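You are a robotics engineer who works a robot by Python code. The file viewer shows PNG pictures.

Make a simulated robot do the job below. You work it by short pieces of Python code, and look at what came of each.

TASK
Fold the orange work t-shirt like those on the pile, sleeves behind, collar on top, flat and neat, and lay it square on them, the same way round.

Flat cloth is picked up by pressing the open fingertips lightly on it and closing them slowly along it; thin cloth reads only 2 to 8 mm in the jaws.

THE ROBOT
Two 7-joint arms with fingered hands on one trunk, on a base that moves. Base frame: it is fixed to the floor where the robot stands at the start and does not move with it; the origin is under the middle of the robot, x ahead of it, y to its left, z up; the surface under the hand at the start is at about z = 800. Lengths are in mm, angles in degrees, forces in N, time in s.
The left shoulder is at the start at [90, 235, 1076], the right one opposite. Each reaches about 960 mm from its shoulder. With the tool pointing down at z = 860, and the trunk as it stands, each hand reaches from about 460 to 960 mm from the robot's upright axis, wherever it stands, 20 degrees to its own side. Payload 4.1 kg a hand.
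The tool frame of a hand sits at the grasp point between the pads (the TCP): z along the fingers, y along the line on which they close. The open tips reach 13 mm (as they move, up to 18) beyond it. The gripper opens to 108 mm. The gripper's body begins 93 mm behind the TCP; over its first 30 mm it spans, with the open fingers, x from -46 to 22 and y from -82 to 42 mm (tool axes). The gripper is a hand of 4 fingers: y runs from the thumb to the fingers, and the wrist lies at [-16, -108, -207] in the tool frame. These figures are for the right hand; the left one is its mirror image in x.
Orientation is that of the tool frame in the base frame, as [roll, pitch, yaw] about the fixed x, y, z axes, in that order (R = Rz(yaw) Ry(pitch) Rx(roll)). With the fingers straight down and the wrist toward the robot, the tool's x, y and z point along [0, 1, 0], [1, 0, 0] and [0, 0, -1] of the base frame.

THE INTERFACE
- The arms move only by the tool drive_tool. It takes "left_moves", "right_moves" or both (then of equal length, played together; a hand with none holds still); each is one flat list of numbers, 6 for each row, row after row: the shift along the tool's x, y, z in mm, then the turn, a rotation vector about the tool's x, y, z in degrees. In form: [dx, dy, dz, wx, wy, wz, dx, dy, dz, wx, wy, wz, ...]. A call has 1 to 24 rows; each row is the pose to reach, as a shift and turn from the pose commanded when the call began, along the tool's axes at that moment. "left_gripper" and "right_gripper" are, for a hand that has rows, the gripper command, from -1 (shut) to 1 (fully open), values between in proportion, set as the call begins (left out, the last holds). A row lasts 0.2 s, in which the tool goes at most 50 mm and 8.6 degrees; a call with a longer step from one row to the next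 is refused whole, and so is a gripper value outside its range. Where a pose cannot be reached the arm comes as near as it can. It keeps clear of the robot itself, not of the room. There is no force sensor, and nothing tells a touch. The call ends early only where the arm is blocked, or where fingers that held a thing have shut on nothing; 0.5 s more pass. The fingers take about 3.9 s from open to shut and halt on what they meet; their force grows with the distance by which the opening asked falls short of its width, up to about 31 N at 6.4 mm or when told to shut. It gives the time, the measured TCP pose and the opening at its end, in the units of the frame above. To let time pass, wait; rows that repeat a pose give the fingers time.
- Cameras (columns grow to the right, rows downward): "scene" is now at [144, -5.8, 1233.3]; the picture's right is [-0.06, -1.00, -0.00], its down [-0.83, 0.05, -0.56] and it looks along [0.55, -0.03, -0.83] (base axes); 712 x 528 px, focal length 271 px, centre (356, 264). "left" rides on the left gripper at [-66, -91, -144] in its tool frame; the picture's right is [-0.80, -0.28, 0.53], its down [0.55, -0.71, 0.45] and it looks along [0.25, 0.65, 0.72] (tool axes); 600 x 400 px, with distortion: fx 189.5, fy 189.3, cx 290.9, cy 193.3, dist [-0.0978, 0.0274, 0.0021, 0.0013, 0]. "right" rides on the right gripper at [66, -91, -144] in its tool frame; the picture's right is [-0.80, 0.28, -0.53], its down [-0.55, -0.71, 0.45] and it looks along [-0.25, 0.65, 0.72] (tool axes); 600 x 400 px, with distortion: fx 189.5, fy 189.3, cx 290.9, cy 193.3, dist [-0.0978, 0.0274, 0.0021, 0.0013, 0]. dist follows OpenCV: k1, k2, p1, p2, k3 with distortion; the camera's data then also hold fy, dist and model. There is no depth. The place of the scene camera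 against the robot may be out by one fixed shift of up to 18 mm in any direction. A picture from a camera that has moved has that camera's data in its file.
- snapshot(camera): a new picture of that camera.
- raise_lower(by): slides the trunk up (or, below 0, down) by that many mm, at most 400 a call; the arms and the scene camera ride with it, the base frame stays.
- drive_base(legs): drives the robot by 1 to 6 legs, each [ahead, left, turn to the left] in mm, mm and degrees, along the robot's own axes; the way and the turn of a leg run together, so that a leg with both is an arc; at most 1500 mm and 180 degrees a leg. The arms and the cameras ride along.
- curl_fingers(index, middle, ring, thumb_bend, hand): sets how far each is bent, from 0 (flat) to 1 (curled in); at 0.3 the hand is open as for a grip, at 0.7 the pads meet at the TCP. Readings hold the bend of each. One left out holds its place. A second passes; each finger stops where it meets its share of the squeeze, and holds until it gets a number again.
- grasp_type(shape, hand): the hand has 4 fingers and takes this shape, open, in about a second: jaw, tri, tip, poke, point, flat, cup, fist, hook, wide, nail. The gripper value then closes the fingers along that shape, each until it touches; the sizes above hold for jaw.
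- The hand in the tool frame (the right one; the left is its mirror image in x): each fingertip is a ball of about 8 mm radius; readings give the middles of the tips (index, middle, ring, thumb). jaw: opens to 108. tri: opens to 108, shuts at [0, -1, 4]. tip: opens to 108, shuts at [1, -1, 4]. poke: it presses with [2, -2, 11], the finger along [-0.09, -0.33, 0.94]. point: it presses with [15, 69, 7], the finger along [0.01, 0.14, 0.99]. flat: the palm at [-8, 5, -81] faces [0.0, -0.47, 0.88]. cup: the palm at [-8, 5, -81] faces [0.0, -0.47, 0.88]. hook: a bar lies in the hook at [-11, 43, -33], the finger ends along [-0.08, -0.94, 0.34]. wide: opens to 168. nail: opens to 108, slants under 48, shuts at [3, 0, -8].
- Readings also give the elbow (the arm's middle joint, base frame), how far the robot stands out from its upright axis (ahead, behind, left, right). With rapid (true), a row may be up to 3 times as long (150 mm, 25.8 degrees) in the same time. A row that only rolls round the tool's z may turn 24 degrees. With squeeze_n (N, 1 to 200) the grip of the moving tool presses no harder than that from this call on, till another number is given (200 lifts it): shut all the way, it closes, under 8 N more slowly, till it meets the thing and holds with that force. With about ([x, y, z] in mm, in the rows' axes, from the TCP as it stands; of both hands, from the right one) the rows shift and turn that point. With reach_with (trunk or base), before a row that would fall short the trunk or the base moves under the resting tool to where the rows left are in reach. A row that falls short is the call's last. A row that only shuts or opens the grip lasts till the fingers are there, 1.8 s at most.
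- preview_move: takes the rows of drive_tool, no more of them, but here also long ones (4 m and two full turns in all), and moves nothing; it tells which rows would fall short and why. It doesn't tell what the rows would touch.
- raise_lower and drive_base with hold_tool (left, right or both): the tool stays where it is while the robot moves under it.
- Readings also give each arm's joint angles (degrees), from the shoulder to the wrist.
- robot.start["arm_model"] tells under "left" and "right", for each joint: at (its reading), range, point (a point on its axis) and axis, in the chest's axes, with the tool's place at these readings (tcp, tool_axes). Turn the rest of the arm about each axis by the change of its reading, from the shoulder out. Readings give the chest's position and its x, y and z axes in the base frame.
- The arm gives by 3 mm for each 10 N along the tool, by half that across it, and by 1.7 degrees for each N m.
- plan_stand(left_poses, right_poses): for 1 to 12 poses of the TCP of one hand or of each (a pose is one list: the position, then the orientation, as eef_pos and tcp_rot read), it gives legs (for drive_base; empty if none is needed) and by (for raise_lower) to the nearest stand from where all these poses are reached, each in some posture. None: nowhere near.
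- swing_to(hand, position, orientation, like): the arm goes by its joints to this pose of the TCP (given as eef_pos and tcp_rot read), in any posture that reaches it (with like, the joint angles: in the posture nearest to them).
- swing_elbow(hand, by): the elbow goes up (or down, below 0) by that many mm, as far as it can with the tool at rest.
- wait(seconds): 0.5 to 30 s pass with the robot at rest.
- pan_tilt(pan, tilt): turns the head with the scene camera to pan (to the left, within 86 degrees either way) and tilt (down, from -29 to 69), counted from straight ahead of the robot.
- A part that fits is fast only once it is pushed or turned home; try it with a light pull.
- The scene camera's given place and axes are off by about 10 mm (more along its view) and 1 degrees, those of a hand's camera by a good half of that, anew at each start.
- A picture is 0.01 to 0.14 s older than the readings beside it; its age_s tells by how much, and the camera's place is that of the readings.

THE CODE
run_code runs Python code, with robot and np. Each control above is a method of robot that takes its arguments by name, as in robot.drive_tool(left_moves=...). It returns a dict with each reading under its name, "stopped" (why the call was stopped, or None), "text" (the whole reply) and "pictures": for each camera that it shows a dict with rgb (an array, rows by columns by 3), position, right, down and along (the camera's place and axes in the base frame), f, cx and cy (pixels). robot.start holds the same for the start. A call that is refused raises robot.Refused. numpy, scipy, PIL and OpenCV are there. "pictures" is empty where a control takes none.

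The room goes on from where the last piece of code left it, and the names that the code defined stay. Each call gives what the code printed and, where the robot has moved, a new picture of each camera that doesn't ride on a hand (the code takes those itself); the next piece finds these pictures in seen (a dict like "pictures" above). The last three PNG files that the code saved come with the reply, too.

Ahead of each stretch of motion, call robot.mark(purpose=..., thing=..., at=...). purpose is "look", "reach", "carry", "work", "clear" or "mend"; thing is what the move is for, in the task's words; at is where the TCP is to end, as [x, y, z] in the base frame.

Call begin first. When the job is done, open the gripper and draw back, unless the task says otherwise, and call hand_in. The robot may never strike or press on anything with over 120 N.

Request:
begin()

```text
The code runs in /workdir/runs/start0.
t: 0.0
left_eef_pos: [628.9, 242.6, 1028.4]
left_tcp_rot: [-180.0, 0.0, 89.9]
left_opening: 107.5
left_shape: jaw
left_bend: [0.3, 0.3, 0.3, 0.3]
left_fingertips: [[-9.0, 61.1, 4.6], [9.9, 62.2, 4.8], [28.4, 62.1, 0.6], [7.5, -61.1, 1.5]]
left_joint angles: [67.4, 64.3, -37.8, 122.8, 66.2, -97.4, 64.3]
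left_elbow: [353.0, 515.0, 1076.0]
right_eef_pos: [512.8, -281.9, 1022.4]
right_tcp_rot: [-179.8, 0.0, 90.1]
right_opening: 107.9
right_shape: jaw
right_bend: [0.3, 0.3, 0.3, 0.3]
right_fingertips: [[8.4, 60.8, 4.1], [-10.5, 62.2, 4.5], [-27.5, 62.5, 0.7], [-7.4, -61.1, 2.8]]
right_joint angles: [58.7, 77.8, -20.9, 120.2, -102.3, 96.5, -129.8]
right_elbow: [273.0, -573.0, 1096.0]
trunk travel left (down, up): [-570.0, 370.0]
robot x, y, heading: [1.0, 1.5, -0.1]
stands out: [710.0, 290.0, 590.0, 650.0]
chest position: [4.0, -0.3, 1062.8]
chest axes: [[1.0, 0.0, -0.0038], [0.0, 1.0, 0.0003], [0.0038, -0.0003, 1.0]]
head pan, tilt: [-3.4, 56.1]
at 0 s; pictures: scene
```

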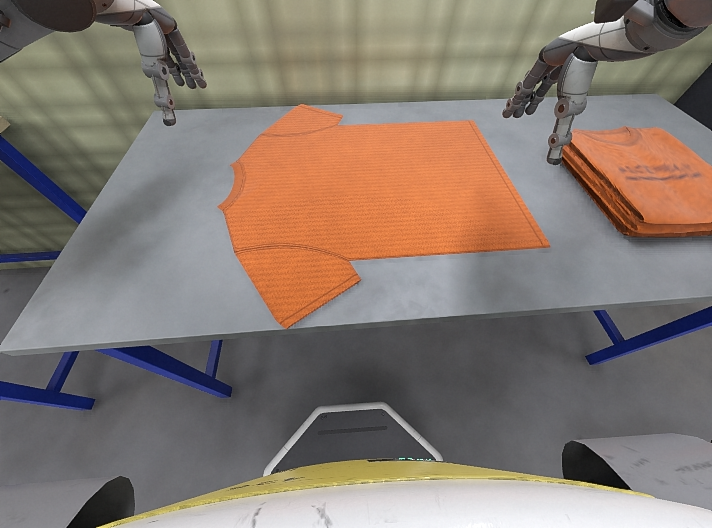

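```python
import json, os
from PIL import Image
print({k:v for k,v in robot.start.items() if k not in ('pictures','text')})
P={}
for c in ['scene','left','right']:
    r=robot.snapshot(camera=c)
    p=r['pictures'][c]; P[c]=p
    print(c,{k:v for k,v in p.items() if k!='rgb'})
    im=Image.fromarray(p['rgb']); im=im.resize((im.width*2,im.height*2),Image.LANCZOS); im.save(f'{c}0.png')
```

```text
{'stopped': None, 't': 0.0, 'left_eef_pos': [628.9, 242.6, 1028.4], 'left_tcp_rot': [-180.0, 0.0, 89.9], 'left_opening': 107.5, 'left_shape': 'jaw', 'left_bend': [0.3, 0.3, 0.3, 0.3], 'left_fingertips': [[-9.0, 61.1, 4.6], [9.9, 62.2, 4.8], [28.4, 62.1, 0.6], [7.5, -61.1, 1.5]], 'left_joint angles': [67.4, 64.3, -37.8, 122.8, 66.2, -97.4, 64.3], 'left_elbow': [353.0, 515.0, 1076.0], 'right_eef_pos': [512.8, -281.9, 1022.4], 'right_tcp_rot': [-179.8, 0.0, 90.1], 'right_opening': 107.9, 'right_shape': 'jaw', 'right_bend': [0.3, 0.3, 0.3, 0.3], 'right_fingertips': [[8.4, 60.8, 4.1], [-10.5, 62.2, 4.5], [-27.5, 62.5, 0.7], [-7.4, -61.1, 2.8]], 'right_joint angles': [58.7, 77.8, -20.9, 120.2, -102.3, 96.5, -129.8], 'right_elbow': [273.0, -573.0, 1096.0], 'trunk travel left (down, up)': [-570.0, 370.0], 'robot x, y, heading': [1.0, 1.5, -0.1], 'stands out': [710.0, 290.0, 590.0, 650.0], 'chest position': [4.0, -0.3, 1062.8], 'chest axes': [[1.0, 0.0, -0.0038], [0.0, 1.0, 0.0003], [0.0038, -0.0003, 1.0]], 'head pan, tilt': [-3.4, 56.1], 'arm_model': {'left': {'at': [67.42, 64.33, -37.76, 122.78, 66.21, -97.36, 64.3], 'range': [[-66.0, 170.0], [-23.0, 147.0], [-147.0, 147.0], [2.0, 144.0], [-164.0, 164.0], [-115.0, 115.0], [-172.0, 172.0]], 'point': [[66.0, 166.0, 0.5], [86.0, 235.6, 13.4], [158.2, 324.9, 9.8], [349.1, 515.5, 14.6], [405.7, 432.1, 59.2], [511.2, 259.7, 176.5], [544.7, 259.6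, 132.9]], 'axis': [[0.0011, -0.9554, -0.2952], [0.3806, -0.2726, 0.8836], [-0.6282, -0.7774, 0.0308], [0.3034, -0.2812, -0.9104], [-0.2622, 0.8939, -0.3635], [-0.7159, -0.4328, -0.5479], [-0.6082, 0.0011, 0.7938]], 'slides': [False, False, False, False, False, False, False], 'tcp': [621.1, 243.2, -29.6], 'tool_axes': [[0.0014, 1.0, -0.0003], [1.0, -0.0014, 0.008], [0.008, -0.0003, -1.0]]}, 'right': {'at': [58.7, 77.84, -20.89, 120.23, -102.31, 96.53, -129.77], 'range': [[-66.0, 170.0], [-23.0, 147.0], [-147.0, 147.0], [2.0, 144.0], [-164.0, 164.0], [-115.0, 115.0], [-172.0, 172.0]], 'point': [[66.0, -165.3, 0.6], [84.5, -235.8, 10.7], [132.6, -340.1, 12.5], [268.4, -572.3, 34.5], [337.8, -510.7, 94.1], [395.8, -297.5, 170.4], [429.1, -297.5, 126.6]], 'axis': [[-0.0011, -0.9552, 0.2958], [-0.5164, -0.2528, -0.8182], [0.4187, -0.908, 0.0162], [-0.5138, -0.2221, 0.8287], [0.4362, 0.7641, 0.4752], [-0.6122, 0.6391, -0.4657], [0.6056, 0.0004, -0.7957]], 'slides': [False, False, False, False, False, False, False], 'tcp': [505.0, -281.2, -36.0], 'tool_axes': [[-0.0009, 1.0, -0.0002], [1.0, 0.0009, 0.0048], [0.0048, -0.0002, -1.0]]}}}
scene {'position': array([ 144. ,   -5.8, 1233.3]), 'right': array([-5.970e-02, -9.982e-01, -1.000e-04]), 'down': array([-0.8303,  0.0497, -0.5551]), 'along': array([ 0.5541, -0.0331, -0.8318]), 'f': 270.7, 'cx': 356.0, 'cy': 264.0, 'age_s': 0.05}
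left {'position': array([ 537.2,  177.2, 1172.2]), 'right': array([-0.2828, -0.7978, -0.5325]), 'down': array([-0.7046,  0.5495, -0.449 ]), 'along': array([ 0.6508,  0.2482, -0.7175]), 'f': 189.5, 'cx': 290.9, 'cy': 193.3, 'fy': 189.3, 'dist': array([-0.0978,  0.0274,  0.0021,  0.0013,  0.    ]), 'model': 'radial', 'age_s': 0.05}
right {'position': array([ 421.7, -216.7, 1166.8]), 'right': array([ 0.2854, -0.7971,  0.5321]), 'down': array([-0.7057, -0.5504, -0.4462]), 'along': array([ 0.6485, -0.2481, -0.7197]), 'f': 189.5, 'cx': 290.9, 'cy': 193.3, 'fy': 189.3, 'dist': array([-0.0978,  0.0274,  0.0021,  0.0013,  0.    ]), 'model': 'radial', 'age_s': 0.035}
at 0 s; pictures: scene0.png, left0.png, right0.png
```

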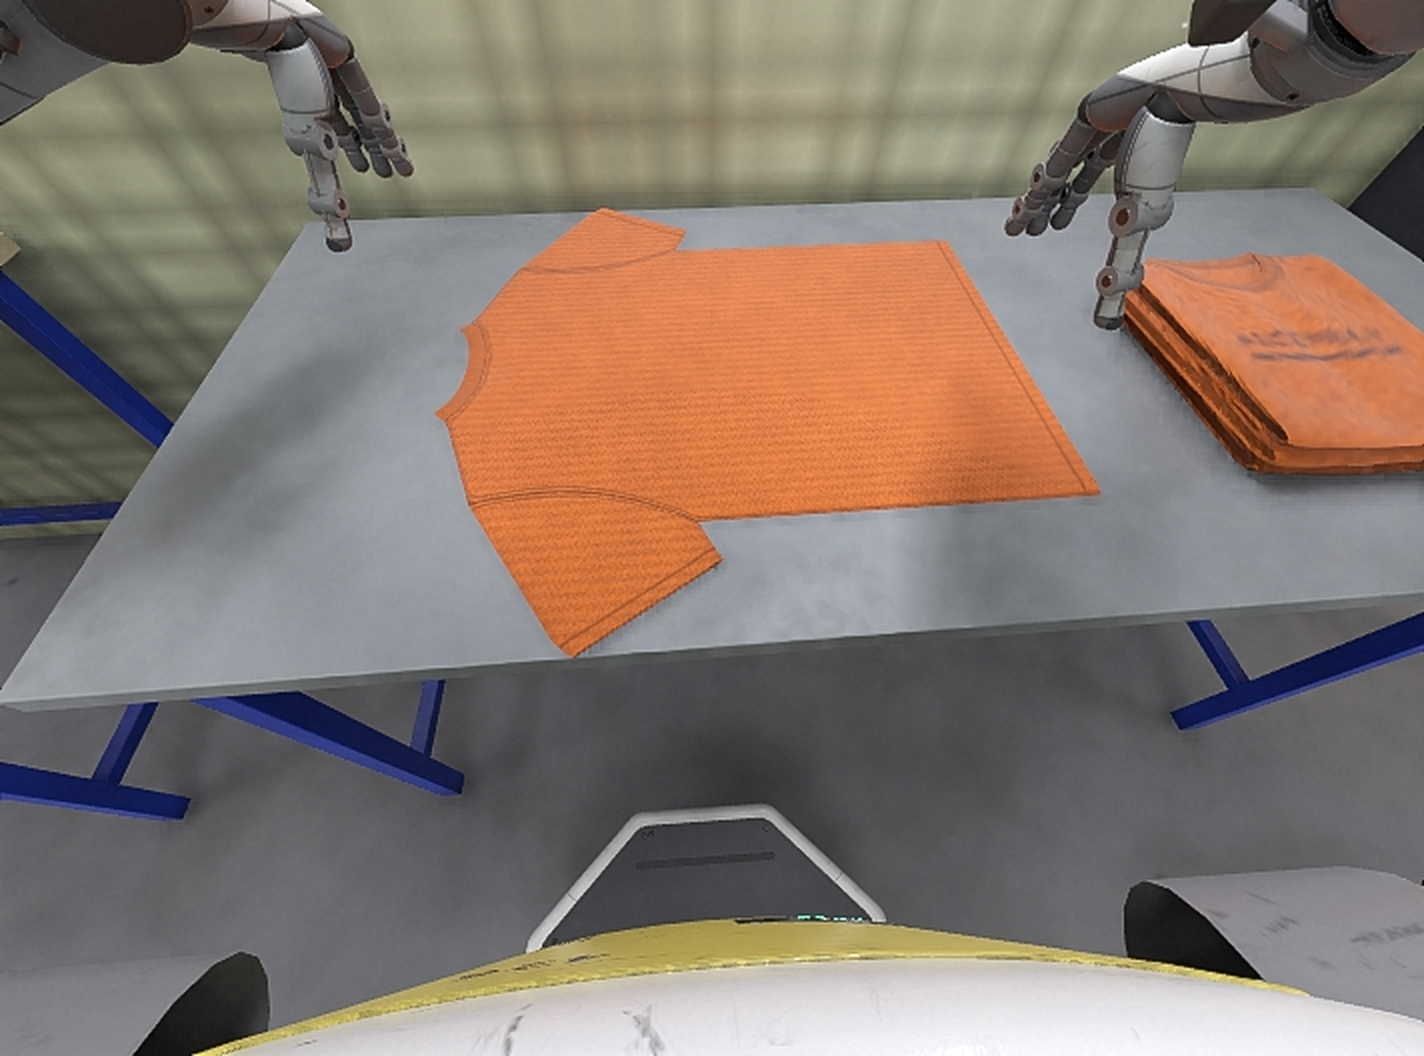

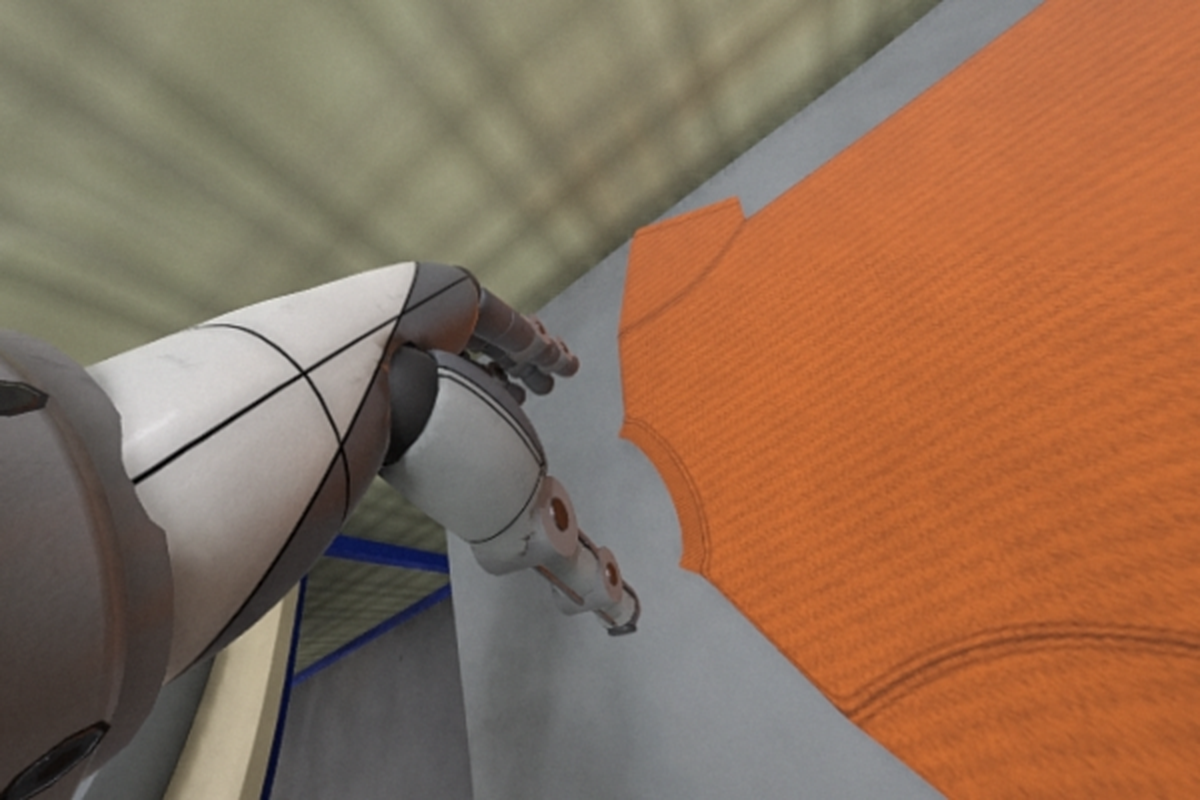

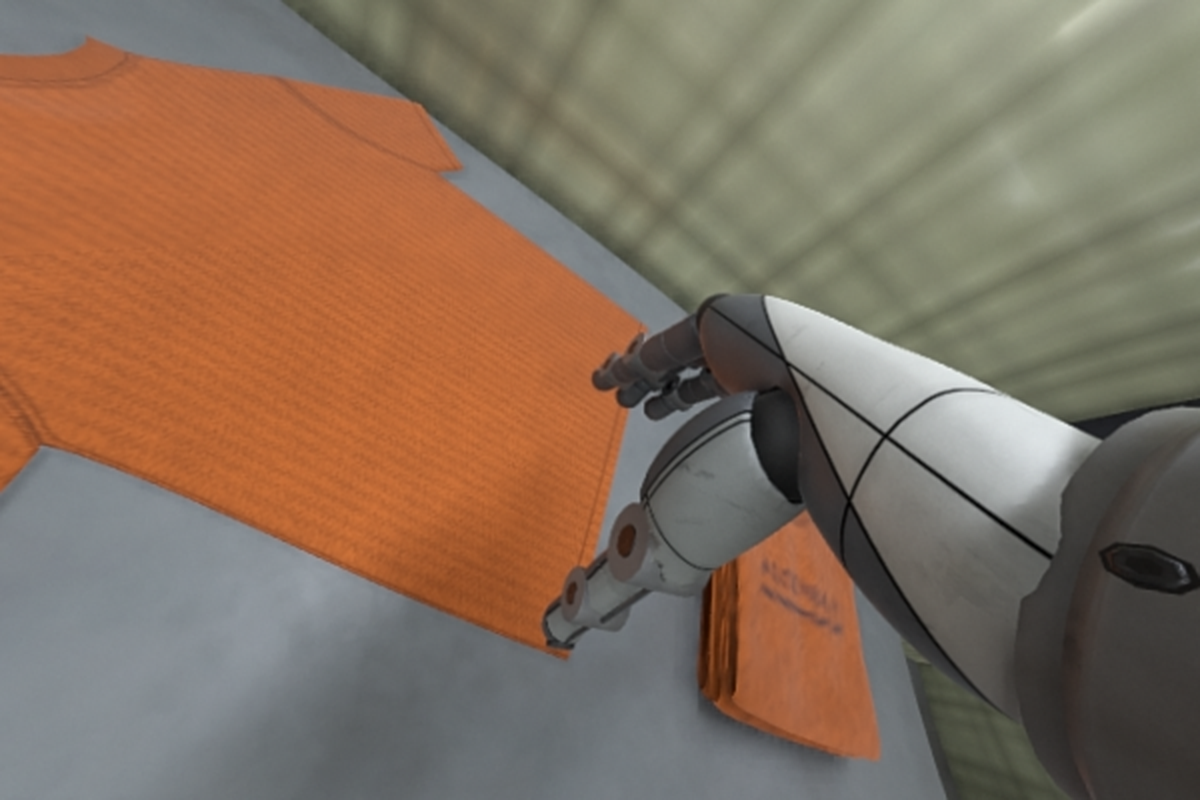

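```python
import cv2
from scipy.spatial.transform import Rotation as Rot
np.set_printoptions(precision=1,suppress=True,linewidth=150)
def ray(p,u,v):
    fy=p.get('fy',p['f'])
    if 'dist' in p:
        K=np.array([[p['f'],0,p['cx']],[0,fy,p['cy']],[0,0,1]])
        xy=cv2.undistortPointsIter(np.array([[[u,v]]],float),K,np.array(p['dist'],float),None,None,(3,100,1e-9))[0,0]
    else: xy=[(u-p['cx'])/p['f'],(v-p['cy'])/fy]
    d=xy[0]*np.array(p['right'])+xy[1]*np.array(p['down'])+np.array(p['along'])
    return np.array(p['position'],float),d/np.linalg.norm(d)
def onz(p,u,v,z):
    o,d=ray(p,u,v); return o+d*(z-o[2])/d[2]
def proj(p,X):
    X=np.asarray(X,float); D=X-np.array(p['position'])
    z=D@np.array(p['along']); x=D@np.array(p['right'])/z; y=D@np.array(p['down'])/z
    bad=z<=1
    if 'dist' in p:
        k1,k2,p1,p2,k3=p['dist']; r2=x*x+y*y; g=1+k1*r2+k2*r2*r2
        bad=bad|(r2>6)
        x,y=x*g+2*p1*x*y+p2*(r2+2*x*x), y*g+p1*(r2+2*y*y)+2*p2*x*y
    u=p['cx']+p['f']*x; v=p['cy']+p.get('fy',p['f'])*y
    return np.stack([np.where(bad,-99,u),np.where(bad,-99,v)],-1)
def tri(obs):
    A=np.zeros((3,3));b=np.zeros(3)
    R=[ray(*o) for o in obs]
    for o,d in R:
        M=np.eye(3)-np.outer(d,d);A+=M;b+=M@o
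    X=np.linalg.solve(A,b)
    return X,[round(float(np.linalg.norm(np.cross(X-o,d))),1) for o,d in R]
def ortho(p,z,x0=250,x1=1150,y0=-1000,y1=600,s=1.0,grid=100,name=None):
    xs=np.arange(x1,x0,-1/s); ys=np.arange(y1,y0,-1/s)
    Y,X=np.meshgrid(ys,xs)
    uv=proj(p,np.stack([X,Y,np.full_like(X,z)],-1)).astype(np.float32)
    im=cv2.remap(p['rgb'],uv[...,0],uv[...,1],cv2.INTER_CUBIC)
    if grid:
        ov=im.copy()
        for x in range(int(np.ceil(x0/grid))*grid,int(x1)+1,grid):
            r=int((x1-x)*s); cv2.line(ov,(0,r),(im.shape[1],r),(0,255,255),1)
        for y in range(int(np.ceil(y0/grid))*grid,int(y1)+1,grid):
            c=int((y1-y)*s); cv2.line(ov,(c,0),(c,im.shape[0]),(0,255,255),1)
        im=cv2.addWeighted(im,0.72,ov,0.28,0)
        for x in range(int(np.ceil(x0/grid))*grid,int(x1)+1,grid):
            cv2.putText(im,str(x),(2,int((x1-x)*s)-2),0,0.45,(255,255,0),1)
        for y in range(int(np.ceil(y0/grid))*grid,int(y1)+1,grid):
            cv2.putText(im,str(y),(int((y1-y)*s)+2,12),0,0.45,(255,255,0),1)
    if name: Image.fromarray(im).save(name)
    return im
S,L,R_=P['scene'],P['left'],P['right']
h=lambda u,v:(u/2-0.25,v/2-0.25)
pts={'farsleeve_top':[(S,*h(603,208)),(L,*h(636,231)),(R_,*h(421,103))],
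'farsleeve_bot':[(S,*h(686,232)),(L,*h(738,196)),(R_,*h(463,168))],
'fararmpit':[(S,*h(677,250)),(L,*h(746,219)),(R_,*h(439,173))],
'collar_far':[(S,*h(460,329)),(L,*h(619,435)),(R_,*h(88,37))],
'collar_near':[(S,*h(435,413)),(L,*h(681,567))],
'sh_near':[(S,*h(470,505)),(L,*h(850,718))],
'neararmpit':[(S,*h(703,521)),(R_,*h(42,445))],
'hem_near':[(S,*h(1100,493)),(R_,*h(570,658))],
'hem_far':[(S,*h(946,240)),(R_,*h(648,328))]}
for k,o in pts.items():
    print(k,*tri(o),[onz(*q,800)[:2] for q in o])
ortho(S,800,name='o_s.png');ortho(L,800,name='o_l.png');ortho(R_,800,name='o_r.png');
```

```text
farsleeve_top [1079.1  119.1  800.1] [10.7, 8.7, 4.2] [array([1054.8,  114.2]), array([1094.7,  116.8]), array([1083.2,  124.8])]
farsleeve_bot [994.8 -15.9 801. ] [10.2, 9.6, 2.9] [array([974.6, -15.2]), array([1010.6,  -23.7]), array([998.4, -12.1])]
fararmpit [952.9   0.2 795.1] [9.0, 8.5, 3.3] [array([925.4,  -0.4]), array([959.6,  -3.2]), array([947.4,   1.1])]
collar_far [768.8 286.4 798.9] [6.0, 8.5, 6.0] [array([757.4, 280.3]), array([777.9, 285.5]), array([764. , 289.8])]
collar_near [619.9 285.8 787.8] [0.6, 0.6] [array([606.8, 278.4]), array([617.5, 281.8])]
sh_near [480.1 217.  793.8] [1.4, 1.4] [array([474.9, 215.2]), array([481.6, 215.1])]
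neararmpit [442.1 -13.8 800.9] [0.9, 0.9] [array([441.9, -14.4]), array([442.7, -12.5])]
hem_near [ 464.1 -437.9  782.1] [5.3, 5.3] [array([ 452.2, -414.8]), array([ 460. , -432.9])]
hem_far [1003.2 -436.   762.5] [4.1, 4.1] [array([ 928.7, -402. ]), array([ 954.6, -414.6])]
at 0 s; pictures: o_s.png, o_l.png, o_r.png
```

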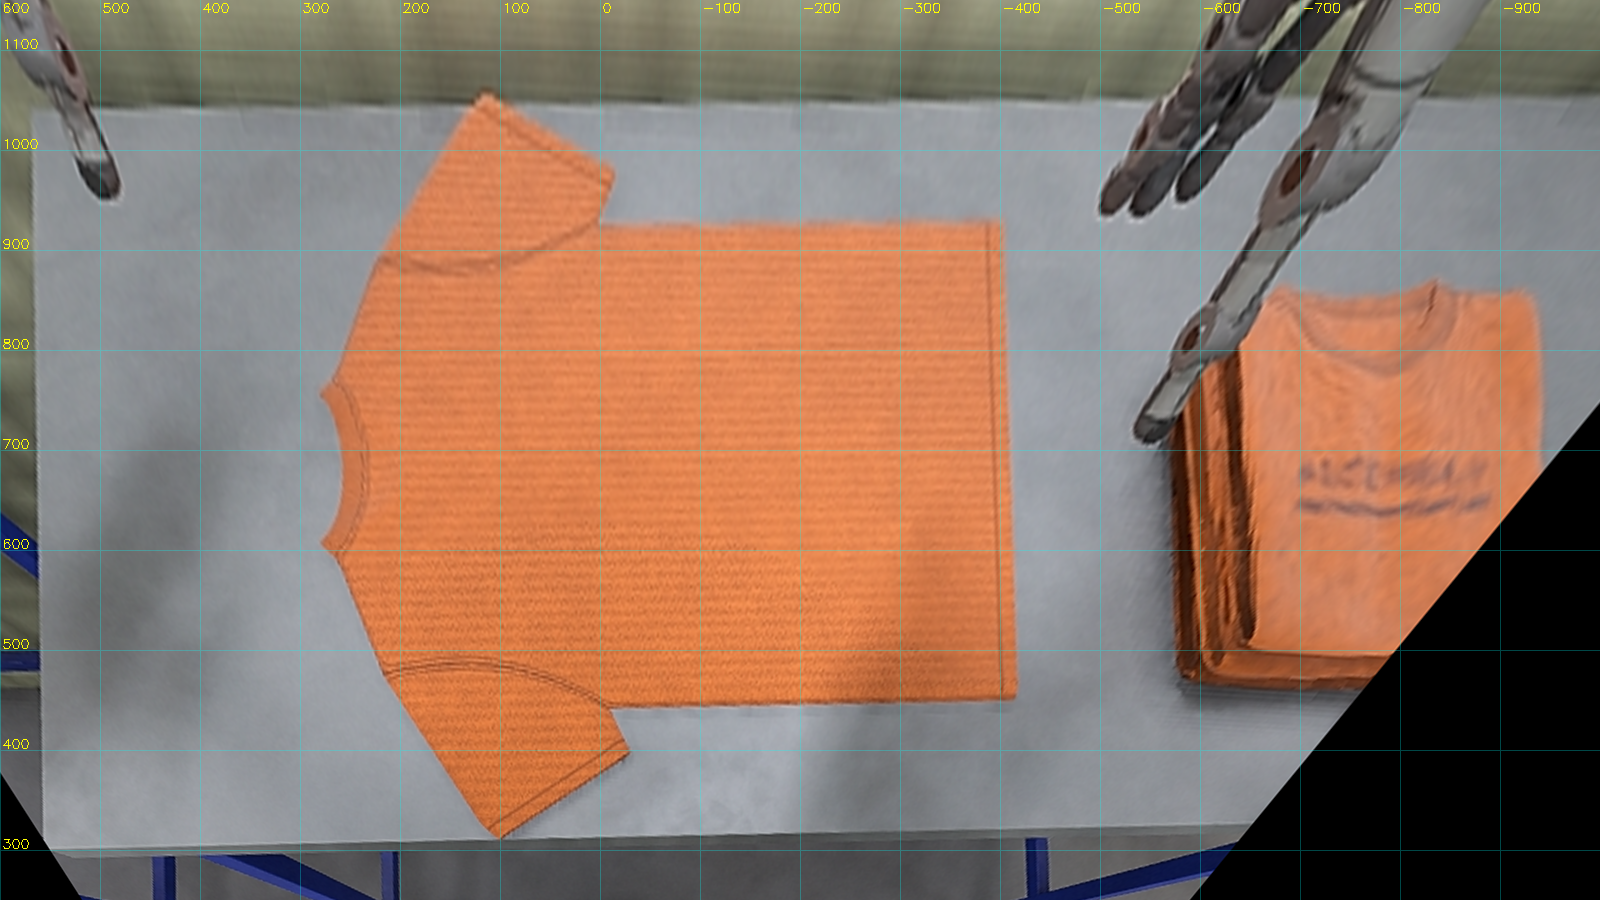

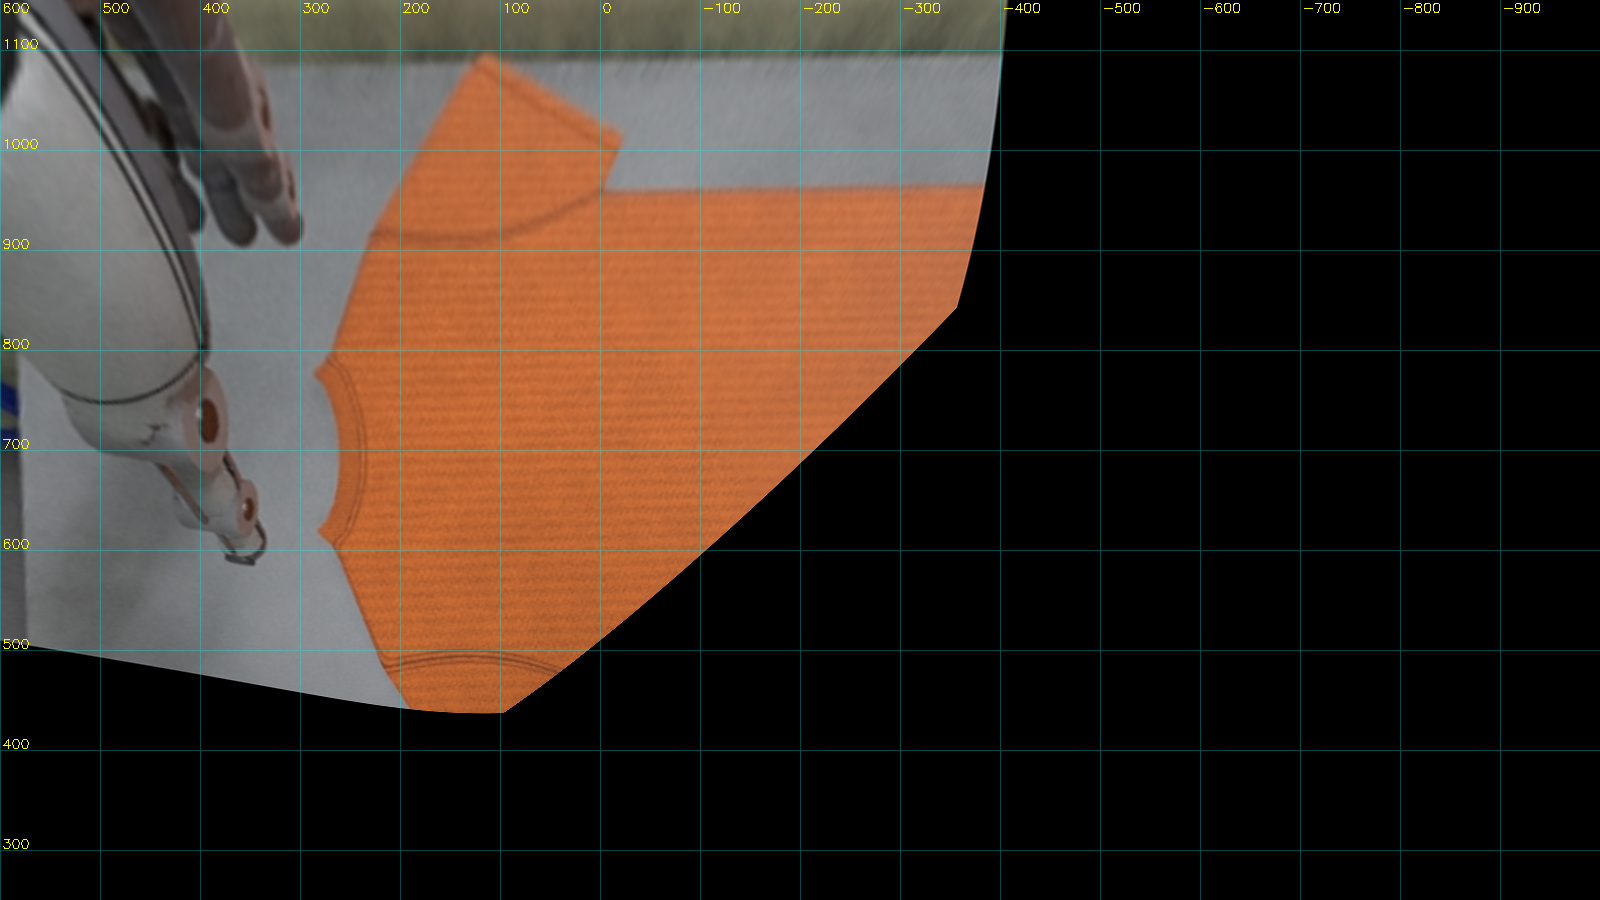

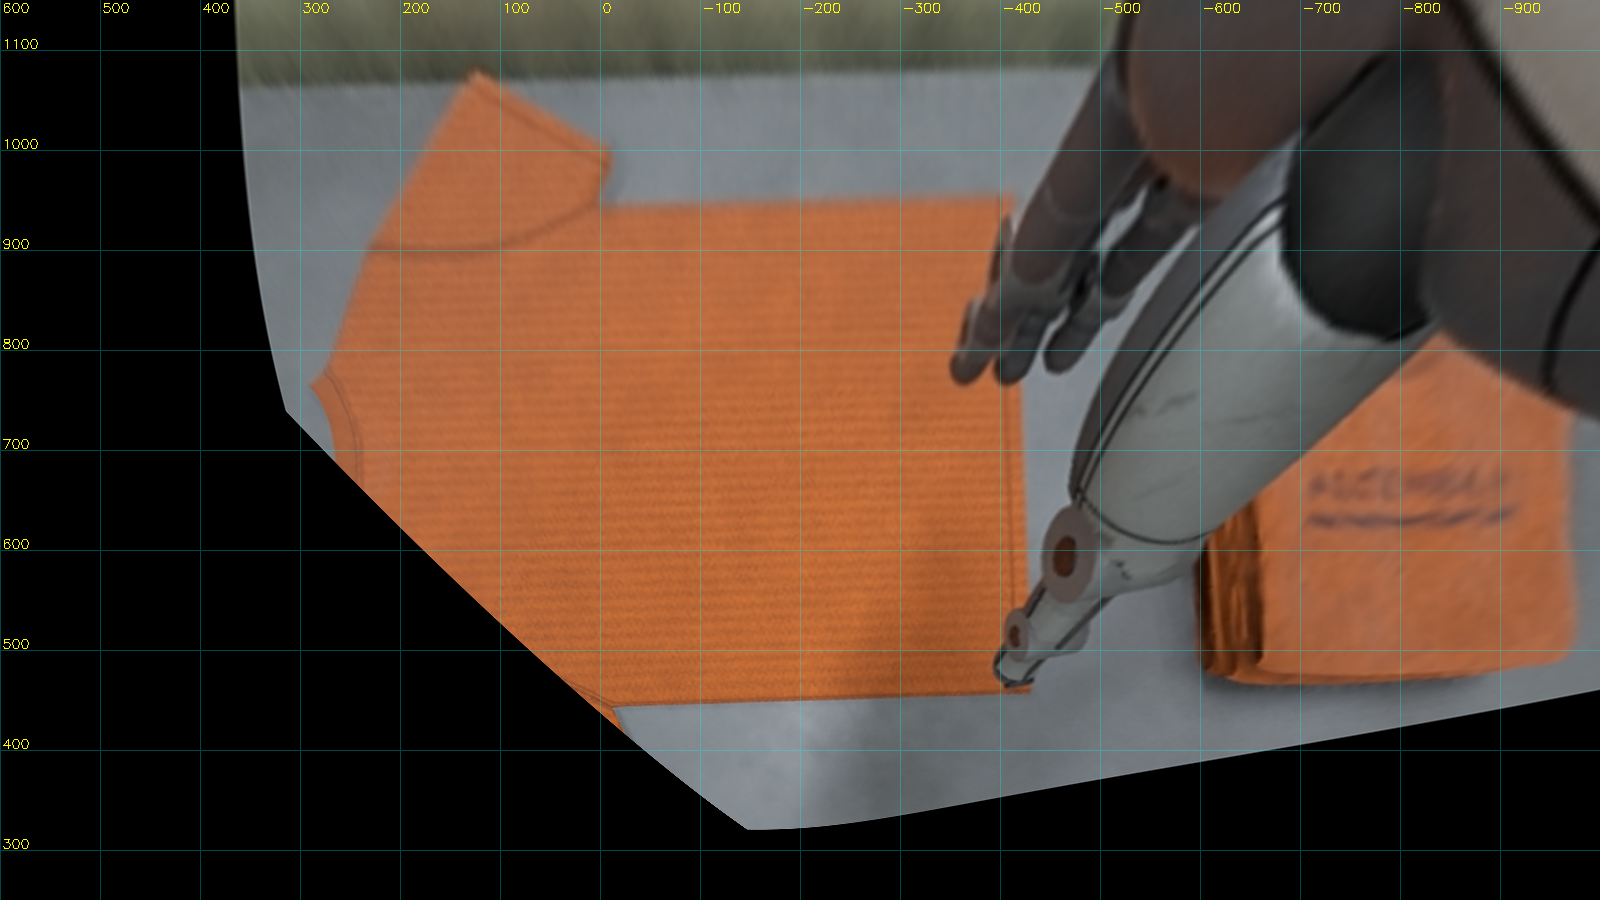

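```python
def crop(p,u0,v0,u1,v1,k,name=None,gain=1.0):
    im=p['rgb'][v0:v1,u0:u1]
    im=cv2.resize(im,None,fx=k,fy=k,interpolation=cv2.INTER_CUBIC)
    im=np.clip(im.astype(float)*gain,0,255).astype(np.uint8)
    for u in range((u0+9)//10*10,u1,10):
        c=int((u-u0+0.5)*k); cv2.line(im,(c,0),(c,8),(255,255,0),1)
        if u%20==0: cv2.putText(im,str(u),(c-12,20),0,0.4,(255,255,0),1)
    for v in range((v0+9)//10*10,v1,10):
        c=int((v-v0+0.5)*k); cv2.line(im,(0,c),(8,c),(255,255,0),1)
        if v%20==0: cv2.putText(im,str(v),(10,c+4),0,0.4,(255,255,0),1)
    if name: Image.fromarray(im).save(name)
    return im
def avg(c,n=6):
    ps=[robot.snapshot(camera=c)['pictures'][c] for i in range(n)]
    p=dict(ps[-1]); p['rgb']=np.mean([q['rgb'] for q in ps],0).round().astype(np.uint8); return p
S=avg('scene');L=avg('left');R_=avg('right')
def Rm(rpy): return Rot.from_euler('xyz',rpy,degrees=True).as_matrix()
st=robot.start
for hd in ['left','right']:
    T=np.array(st[hd+'_eef_pos'])+np.array(st[hd+'_fingertips'])@Rm(st[hd+'_tcp_rot']).T
    print(hd,proj(S,T).tolist(),proj(L if hd=='left' else R_,T).tolist())
crop(S,490,80,712,250,6,'c1.png',1.2);crop(R_,260,140,460,400,5,'c2.png',1.4);crop(S,130,50,360,220,6,'c3.png',1.2);
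```

```text
left [[199.28753373135382, 76.27989622692382], [188.41772700342315, 76.4105992827005], [176.17336631831378, 73.94926959267619], [165.0168190870236, 111.25802881427248]] [[283.0676777629265, 184.62331130619378], [270.43496264938227, 192.96008530200956], [256.5031469293493, 199.8918704057706], [304.53451120700566, 301.7407581823385]]
right [[509.4903475381212, 104.7770690953138], [520.7466453058364, 104.22604164687465], [532.4679179694272, 101.2601007343373], [556.487703260238, 149.5940624925447]] [[299.01375108388845, 185.01582221067804], [311.6096918674601, 193.26806599813048], [324.4610545170326, 199.44262673894085], [275.96814928013265, 301.7611181660325]]
at 0 s; pictures: c1.png, c2.png, c3.png
```

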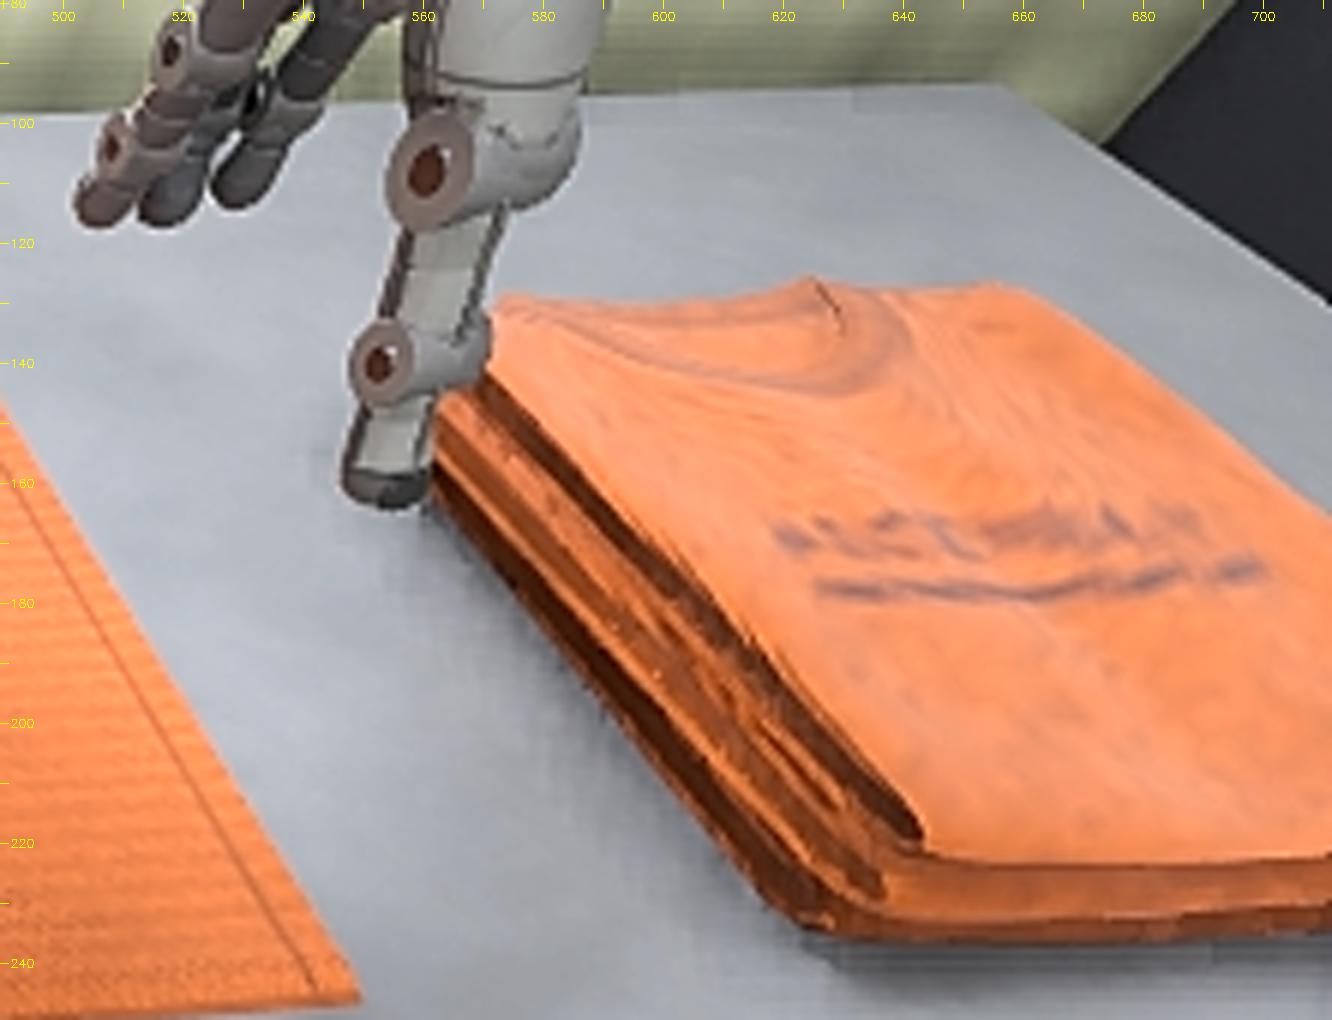

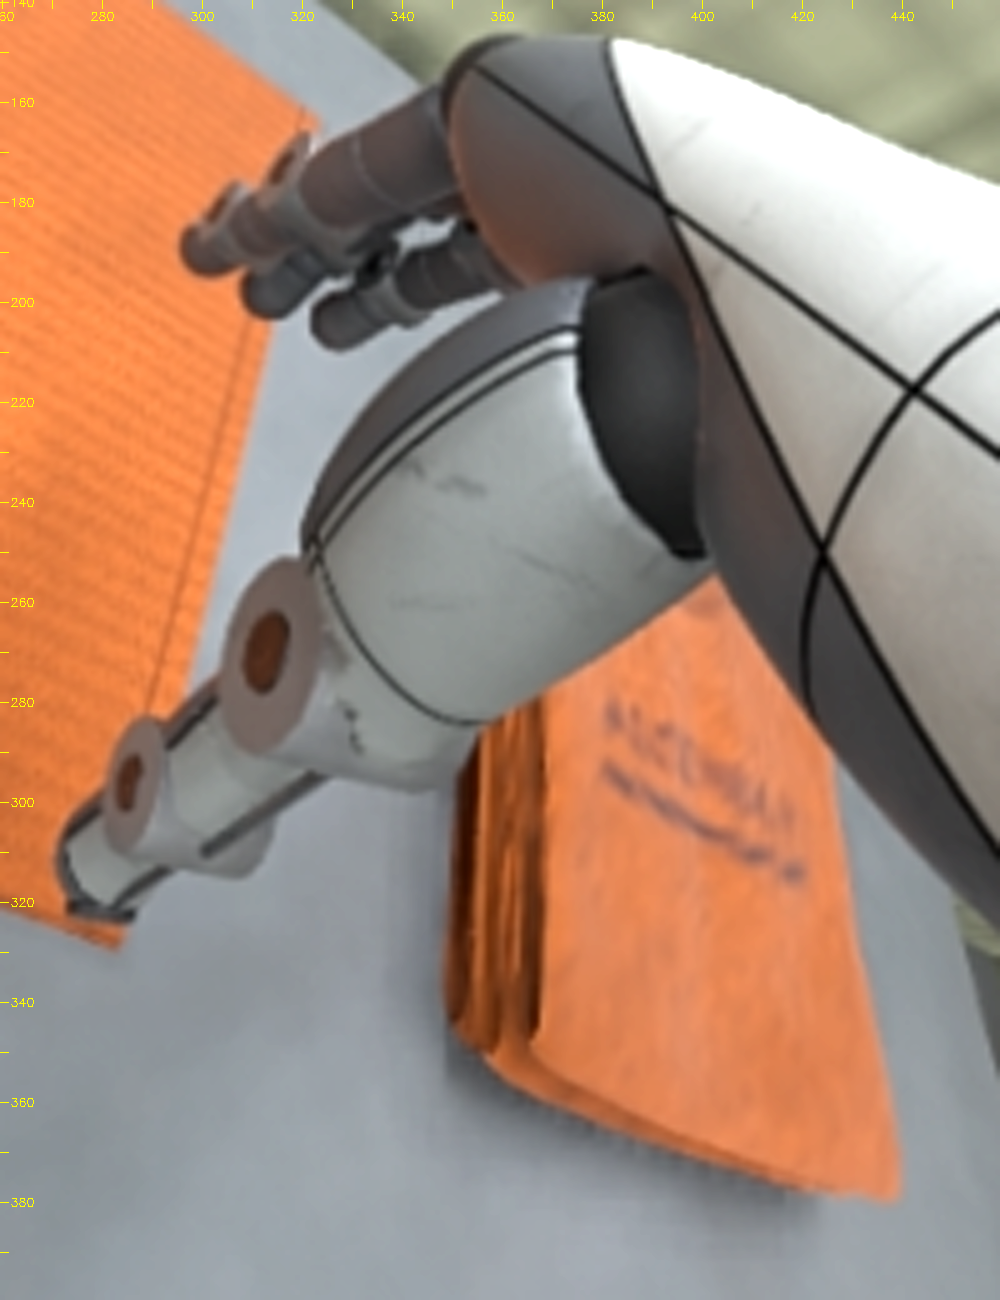

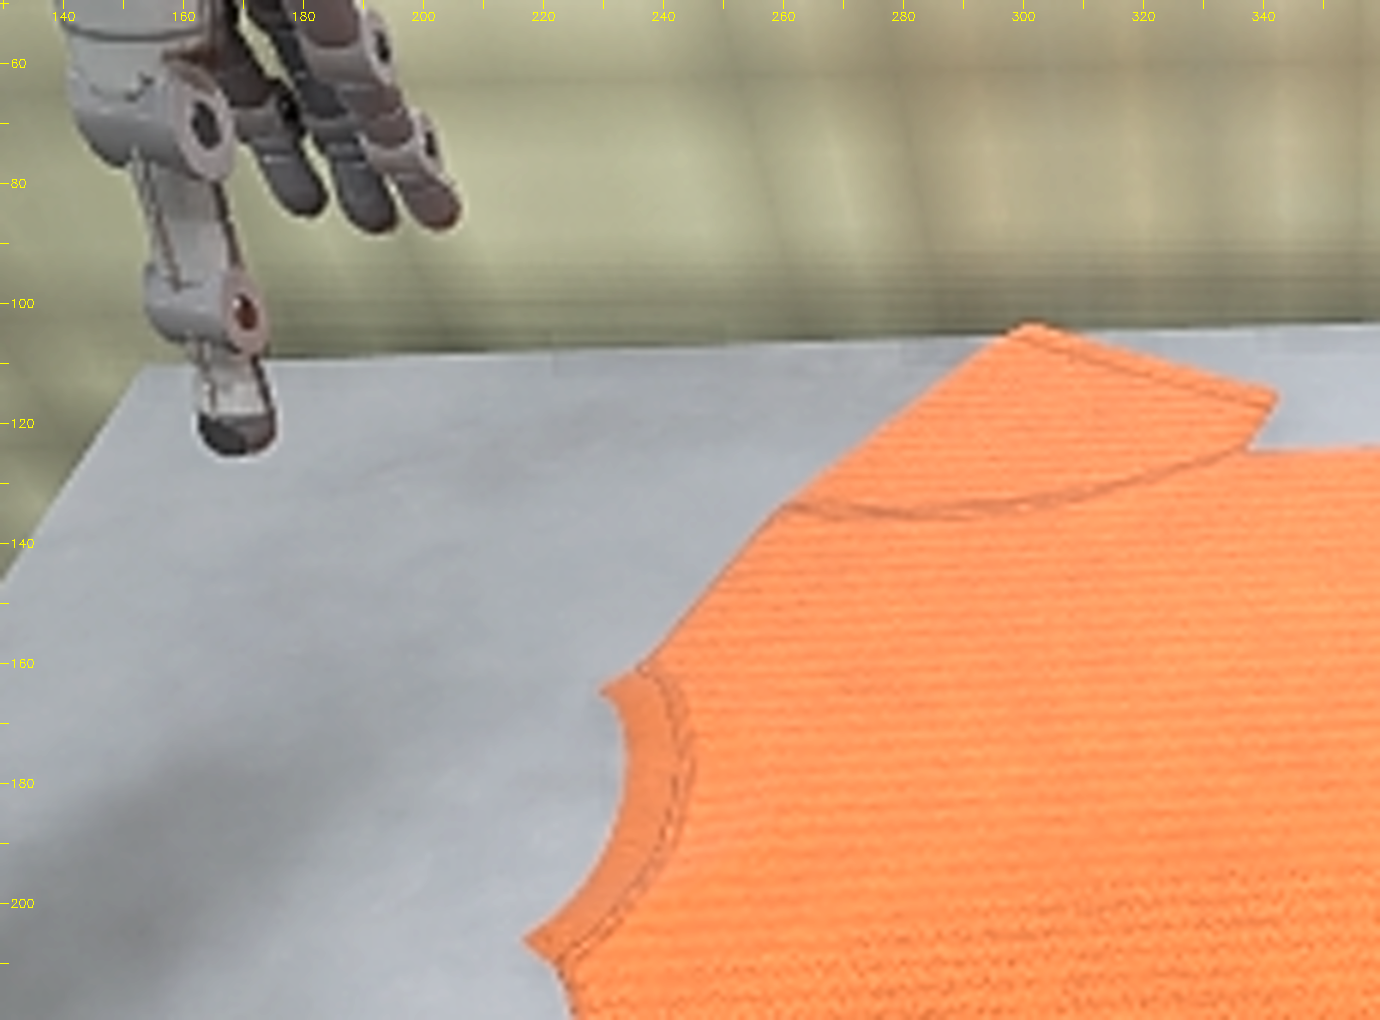

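```python
from scipy.optimize import least_squares
def corr(p,c):
    # c: shift (camera axes) and rotation vector (deg, camera axes)
    A=np.stack([p['right'],p['down'],p['along']],1).astype(float)
    U,_,Vt=np.linalg.svd(A);A=U@Vt
    q=dict(p); q['position']=np.array(p['position'])+A@np.array(c[:3])
    B=A@Rot.from_rotvec(np.radians(c[3:6])).as_matrix()
    q['right'],q['down'],q['along']=B[:,0],B[:,1],B[:,2]; return q
cams={'scene':S,'left':L,'right':R_}
obs={'fst':{'scene':(301,103.3),'left':h(636,231),'right':h(421,103)},
'fsb':{'scene':(343,115.3),'left':h(738,196),'right':h(463,168)},
'fap':{'scene':(337.7,124.5),'left':h(746,219),'right':h(439,173)},
'fsh':{'scene':(259.5,134),'left':h(618,335),'right':h(277,76)},
'cf':{'scene':(229.3,164.3),'left':h(619,435),'right':h(88,37)},
'cn':{'scene':(216.5,206.2),'left':h(681,567)},
'nsh':{'scene':h(470,505),'left':h(850,718)},
'nap':{'scene':h(703,521),'right':h(42,445)},
'hn':{'scene':(550,246.3),'right':(283.5,329.7)},
'hf':{'scene':h(946,240),'right':(323.8,164)},
'nst':{'scene':h(571,657)},'nsb':{'scene':h(722,559)}}
free={'txtL':{'scene':(625,177),'right':(380,292.5)},'txtR':{'scene':(700.5,174.5),'right':(420.5,315)},'pNL':{'scene':(643,221),'right':(366.5,349)}}
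tips={}
for hd in ['left','right']:
    tips[hd]=np.array(st[hd+'_eef_pos'])+np.array(st[hd+'_fingertips'])@Rm(st[hd+'_tcp_rot']).T
known=[('scene',tips['right'][i],uv) for i,uv in enumerate([(506.5,112.5),(517.5,112),(529.5,109.3),(553.7,157.5)])]+\
[('scene',tips['left'][i],uv) for i,uv in enumerate([(201.8,83.5),(191.5,84),(179.5,81.3),(168.8,119.5)])]+\
[('right',tips['right'][i],uv) for i,uv in enumerate([(301,189.5),(313,198),(327,204)])]+\
[('left',tips['left'][i],uv) for i,uv in enumerate([(283.3,181.8),(270.3,190.3),(257,196)])]
names=list(obs);fn=list(free)
def unpack(x):
    C={c:x[6*i:6*i+6] for i,c in enumerate(cams)}; z=x[18]
    Pp={n:np.r_[x[19+2*i:21+2*i],z] for i,n in enumerate(names)}
    k=19+2*len(names)
    Pp.update({n:x[k+3*i:k+3*i+3] for i,n in enumerate(fn)})
    return C,z,Pp
def res(x):
    C,z,Pp=unpack(x); Q={c:corr(cams[c],C[c]) for c in cams}; r=[]
    for n,o in {**obs,**free}.items():
        for c,uv in o.items(): r+=list((proj(Q[c],Pp[n])-uv)/(0.7 if n in obs else 1.5))
    for c,X,uv in known: r+=list((proj(Q[c],X)-uv)/1.5)
    r+=list(C['scene']/[10,10,14,1,1,1])+list(C['left']/[5,5,7,.6,.6,.6])+list(C['right']/[5,5,7,.6,.6,.6])+[(z-803)/15]
    return np.array(r)
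x0=np.r_[np.zeros(18),800,np.concatenate([onz(S,*obs[n]['scene'],800)[:2] for n in names]),np.concatenate([onz(S,*free[n]['scene'],850) for n in fn])]
sol=least_squares(res,x0); CAL,zt,PT=unpack(sol.x)
cov=np.linalg.inv(sol.jac.T@sol.jac)
print(CAL,zt,np.sqrt(cov[18,18]),sol.cost);
for n in PT: print(n,PT[n])
print(sol.fun)
Sc,Lc,Rc=[corr(cams[c],CAL[c]) for c in cams]
zp=(PT['txtL'][2]+PT['txtR'][2])/2
print('pile',[onz(Sc,*uv,zp) for uv in [(643,221),(572,129),(658,127),(571,141),(624,126),(620,143)]],[onz(Rc,*uv,zp) for uv in [(366.5,349),(439,379),(426,295),(368.5,280)]])
print('pile bottom',[onz(Sc,*uv,zt) for uv in [(620,234),(562,162),(660,237),(710,235)]])
print('table',[onz(Sc,*uv,zt) for uv in [(153,110.5),(656,93.5),(0,350),(710,294),(350,324)]])
```

```text
{'scene': array([ 0.2, -4. , -4.9,  0.6,  0. , -0.2]), 'left': array([-0.6,  3.4,  1.5, -0. ,  0.1, -0. ]), 'right': array([-2.3, -4.3,  4.8,  0.1,  0.2,  0.3])} 805.5894167816446 3.530755981925939 8.026554437001591
fst [1081.7  120.1  805.6]
fsb [997.9 -15.5 805.6]
fap [948.8   1.7 805.6]
fsh [907.8 228.2 805.6]
cf [769.6 285.5 805.6]
cn [614.4 282.1 805.6]
nsh [481.2 216.5 805.6]
nap [450.  -13.6 805.6]
hn [ 462.8 -421.5  805.6]
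hf [ 951.6 -410.   805.6]
nst [316.8 101.5 805.6]
nsb [404.9 -30.7 805.6]
txtL [ 604.  -626.1  856. ]
txtR [ 611.6 -814.5  848.5]
pNL [ 480.8 -590.9  849.5]
[-0.5  0.1 -0.1 -0.3  0.   0.7  0.1  0.3 -0.5  0.6  0.6  0.7  0.2 -0.5  0.5 -0.4 -0.7 -0.7 -0.1 -0.   0.5 -0.5 -0.2 -0.4  0.1  0.   0.2  0.7  0.4
 -0.5  0.3  0.5 -0.4 -0.1 -0.1  0.2  0.  -0.1 -1.  -0.4  0.2  0.7  0.3 -0.8 -0.5  0.3  0.1  0.1 -0.  -0.1 -0.  -0.   0.  -0.  -0.1  0.   0.2  0.1
 -0.2  0.1  0.4  0.   0.3 -0.1 -0.4 -0.1  0.5  0.4  0.5  0.4  0.2  0.3 -0.4  0.2  0.4  0.2  0.1 -0.1  0.1  0.1 -0.1 -0.6 -0.3 -0.3  0.3 -0.5 -0.3
 -0.4 -0.  -0.2  0.1 -0.2 -0.4  0.7  0.  -0.4 -0.4  0.6  0.  -0.2 -0.1  0.7  0.2 -0.   0.2 -0.  -0.5 -0.9  0.7  0.2  0.3  0.6  0.2]
pile [array([ 478.2, -585.8,  852.2]), array([ 805.7, -613.9,  852.2]), array([ 802.9, -847.5,  852.2]), array([ 751.9, -583.3,  852.2]), array([ 812.5, -760. ,  852.2]), array([ 736.7, -701.5,  852.2])] [array([ 480.4, -589.2,  852.2]), array([ 484.8, -844. ,  852.2]), array([ 678.5, -851.2,  852.2]), array([ 619.8, -587.3,  852.2])]
pile bottom [array([ 485.2, -582.8,  805.6]), array([ 732.4, -580.6,  805.6]), array([ 472.6, -661.5,  805.6]), array([ 472.1, -770.4,  805.6])]
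table [array([1060. ,  581.8,  805.6]), array([ 1086.6, -1087.3,   805.6]), array([306. , 551. , 805.6]), array([ 338.6, -659.6,  805.6]), array([318.2,  -6.7, 805.6])]
at 0 s; pictures: none, as the robot has not moved
```

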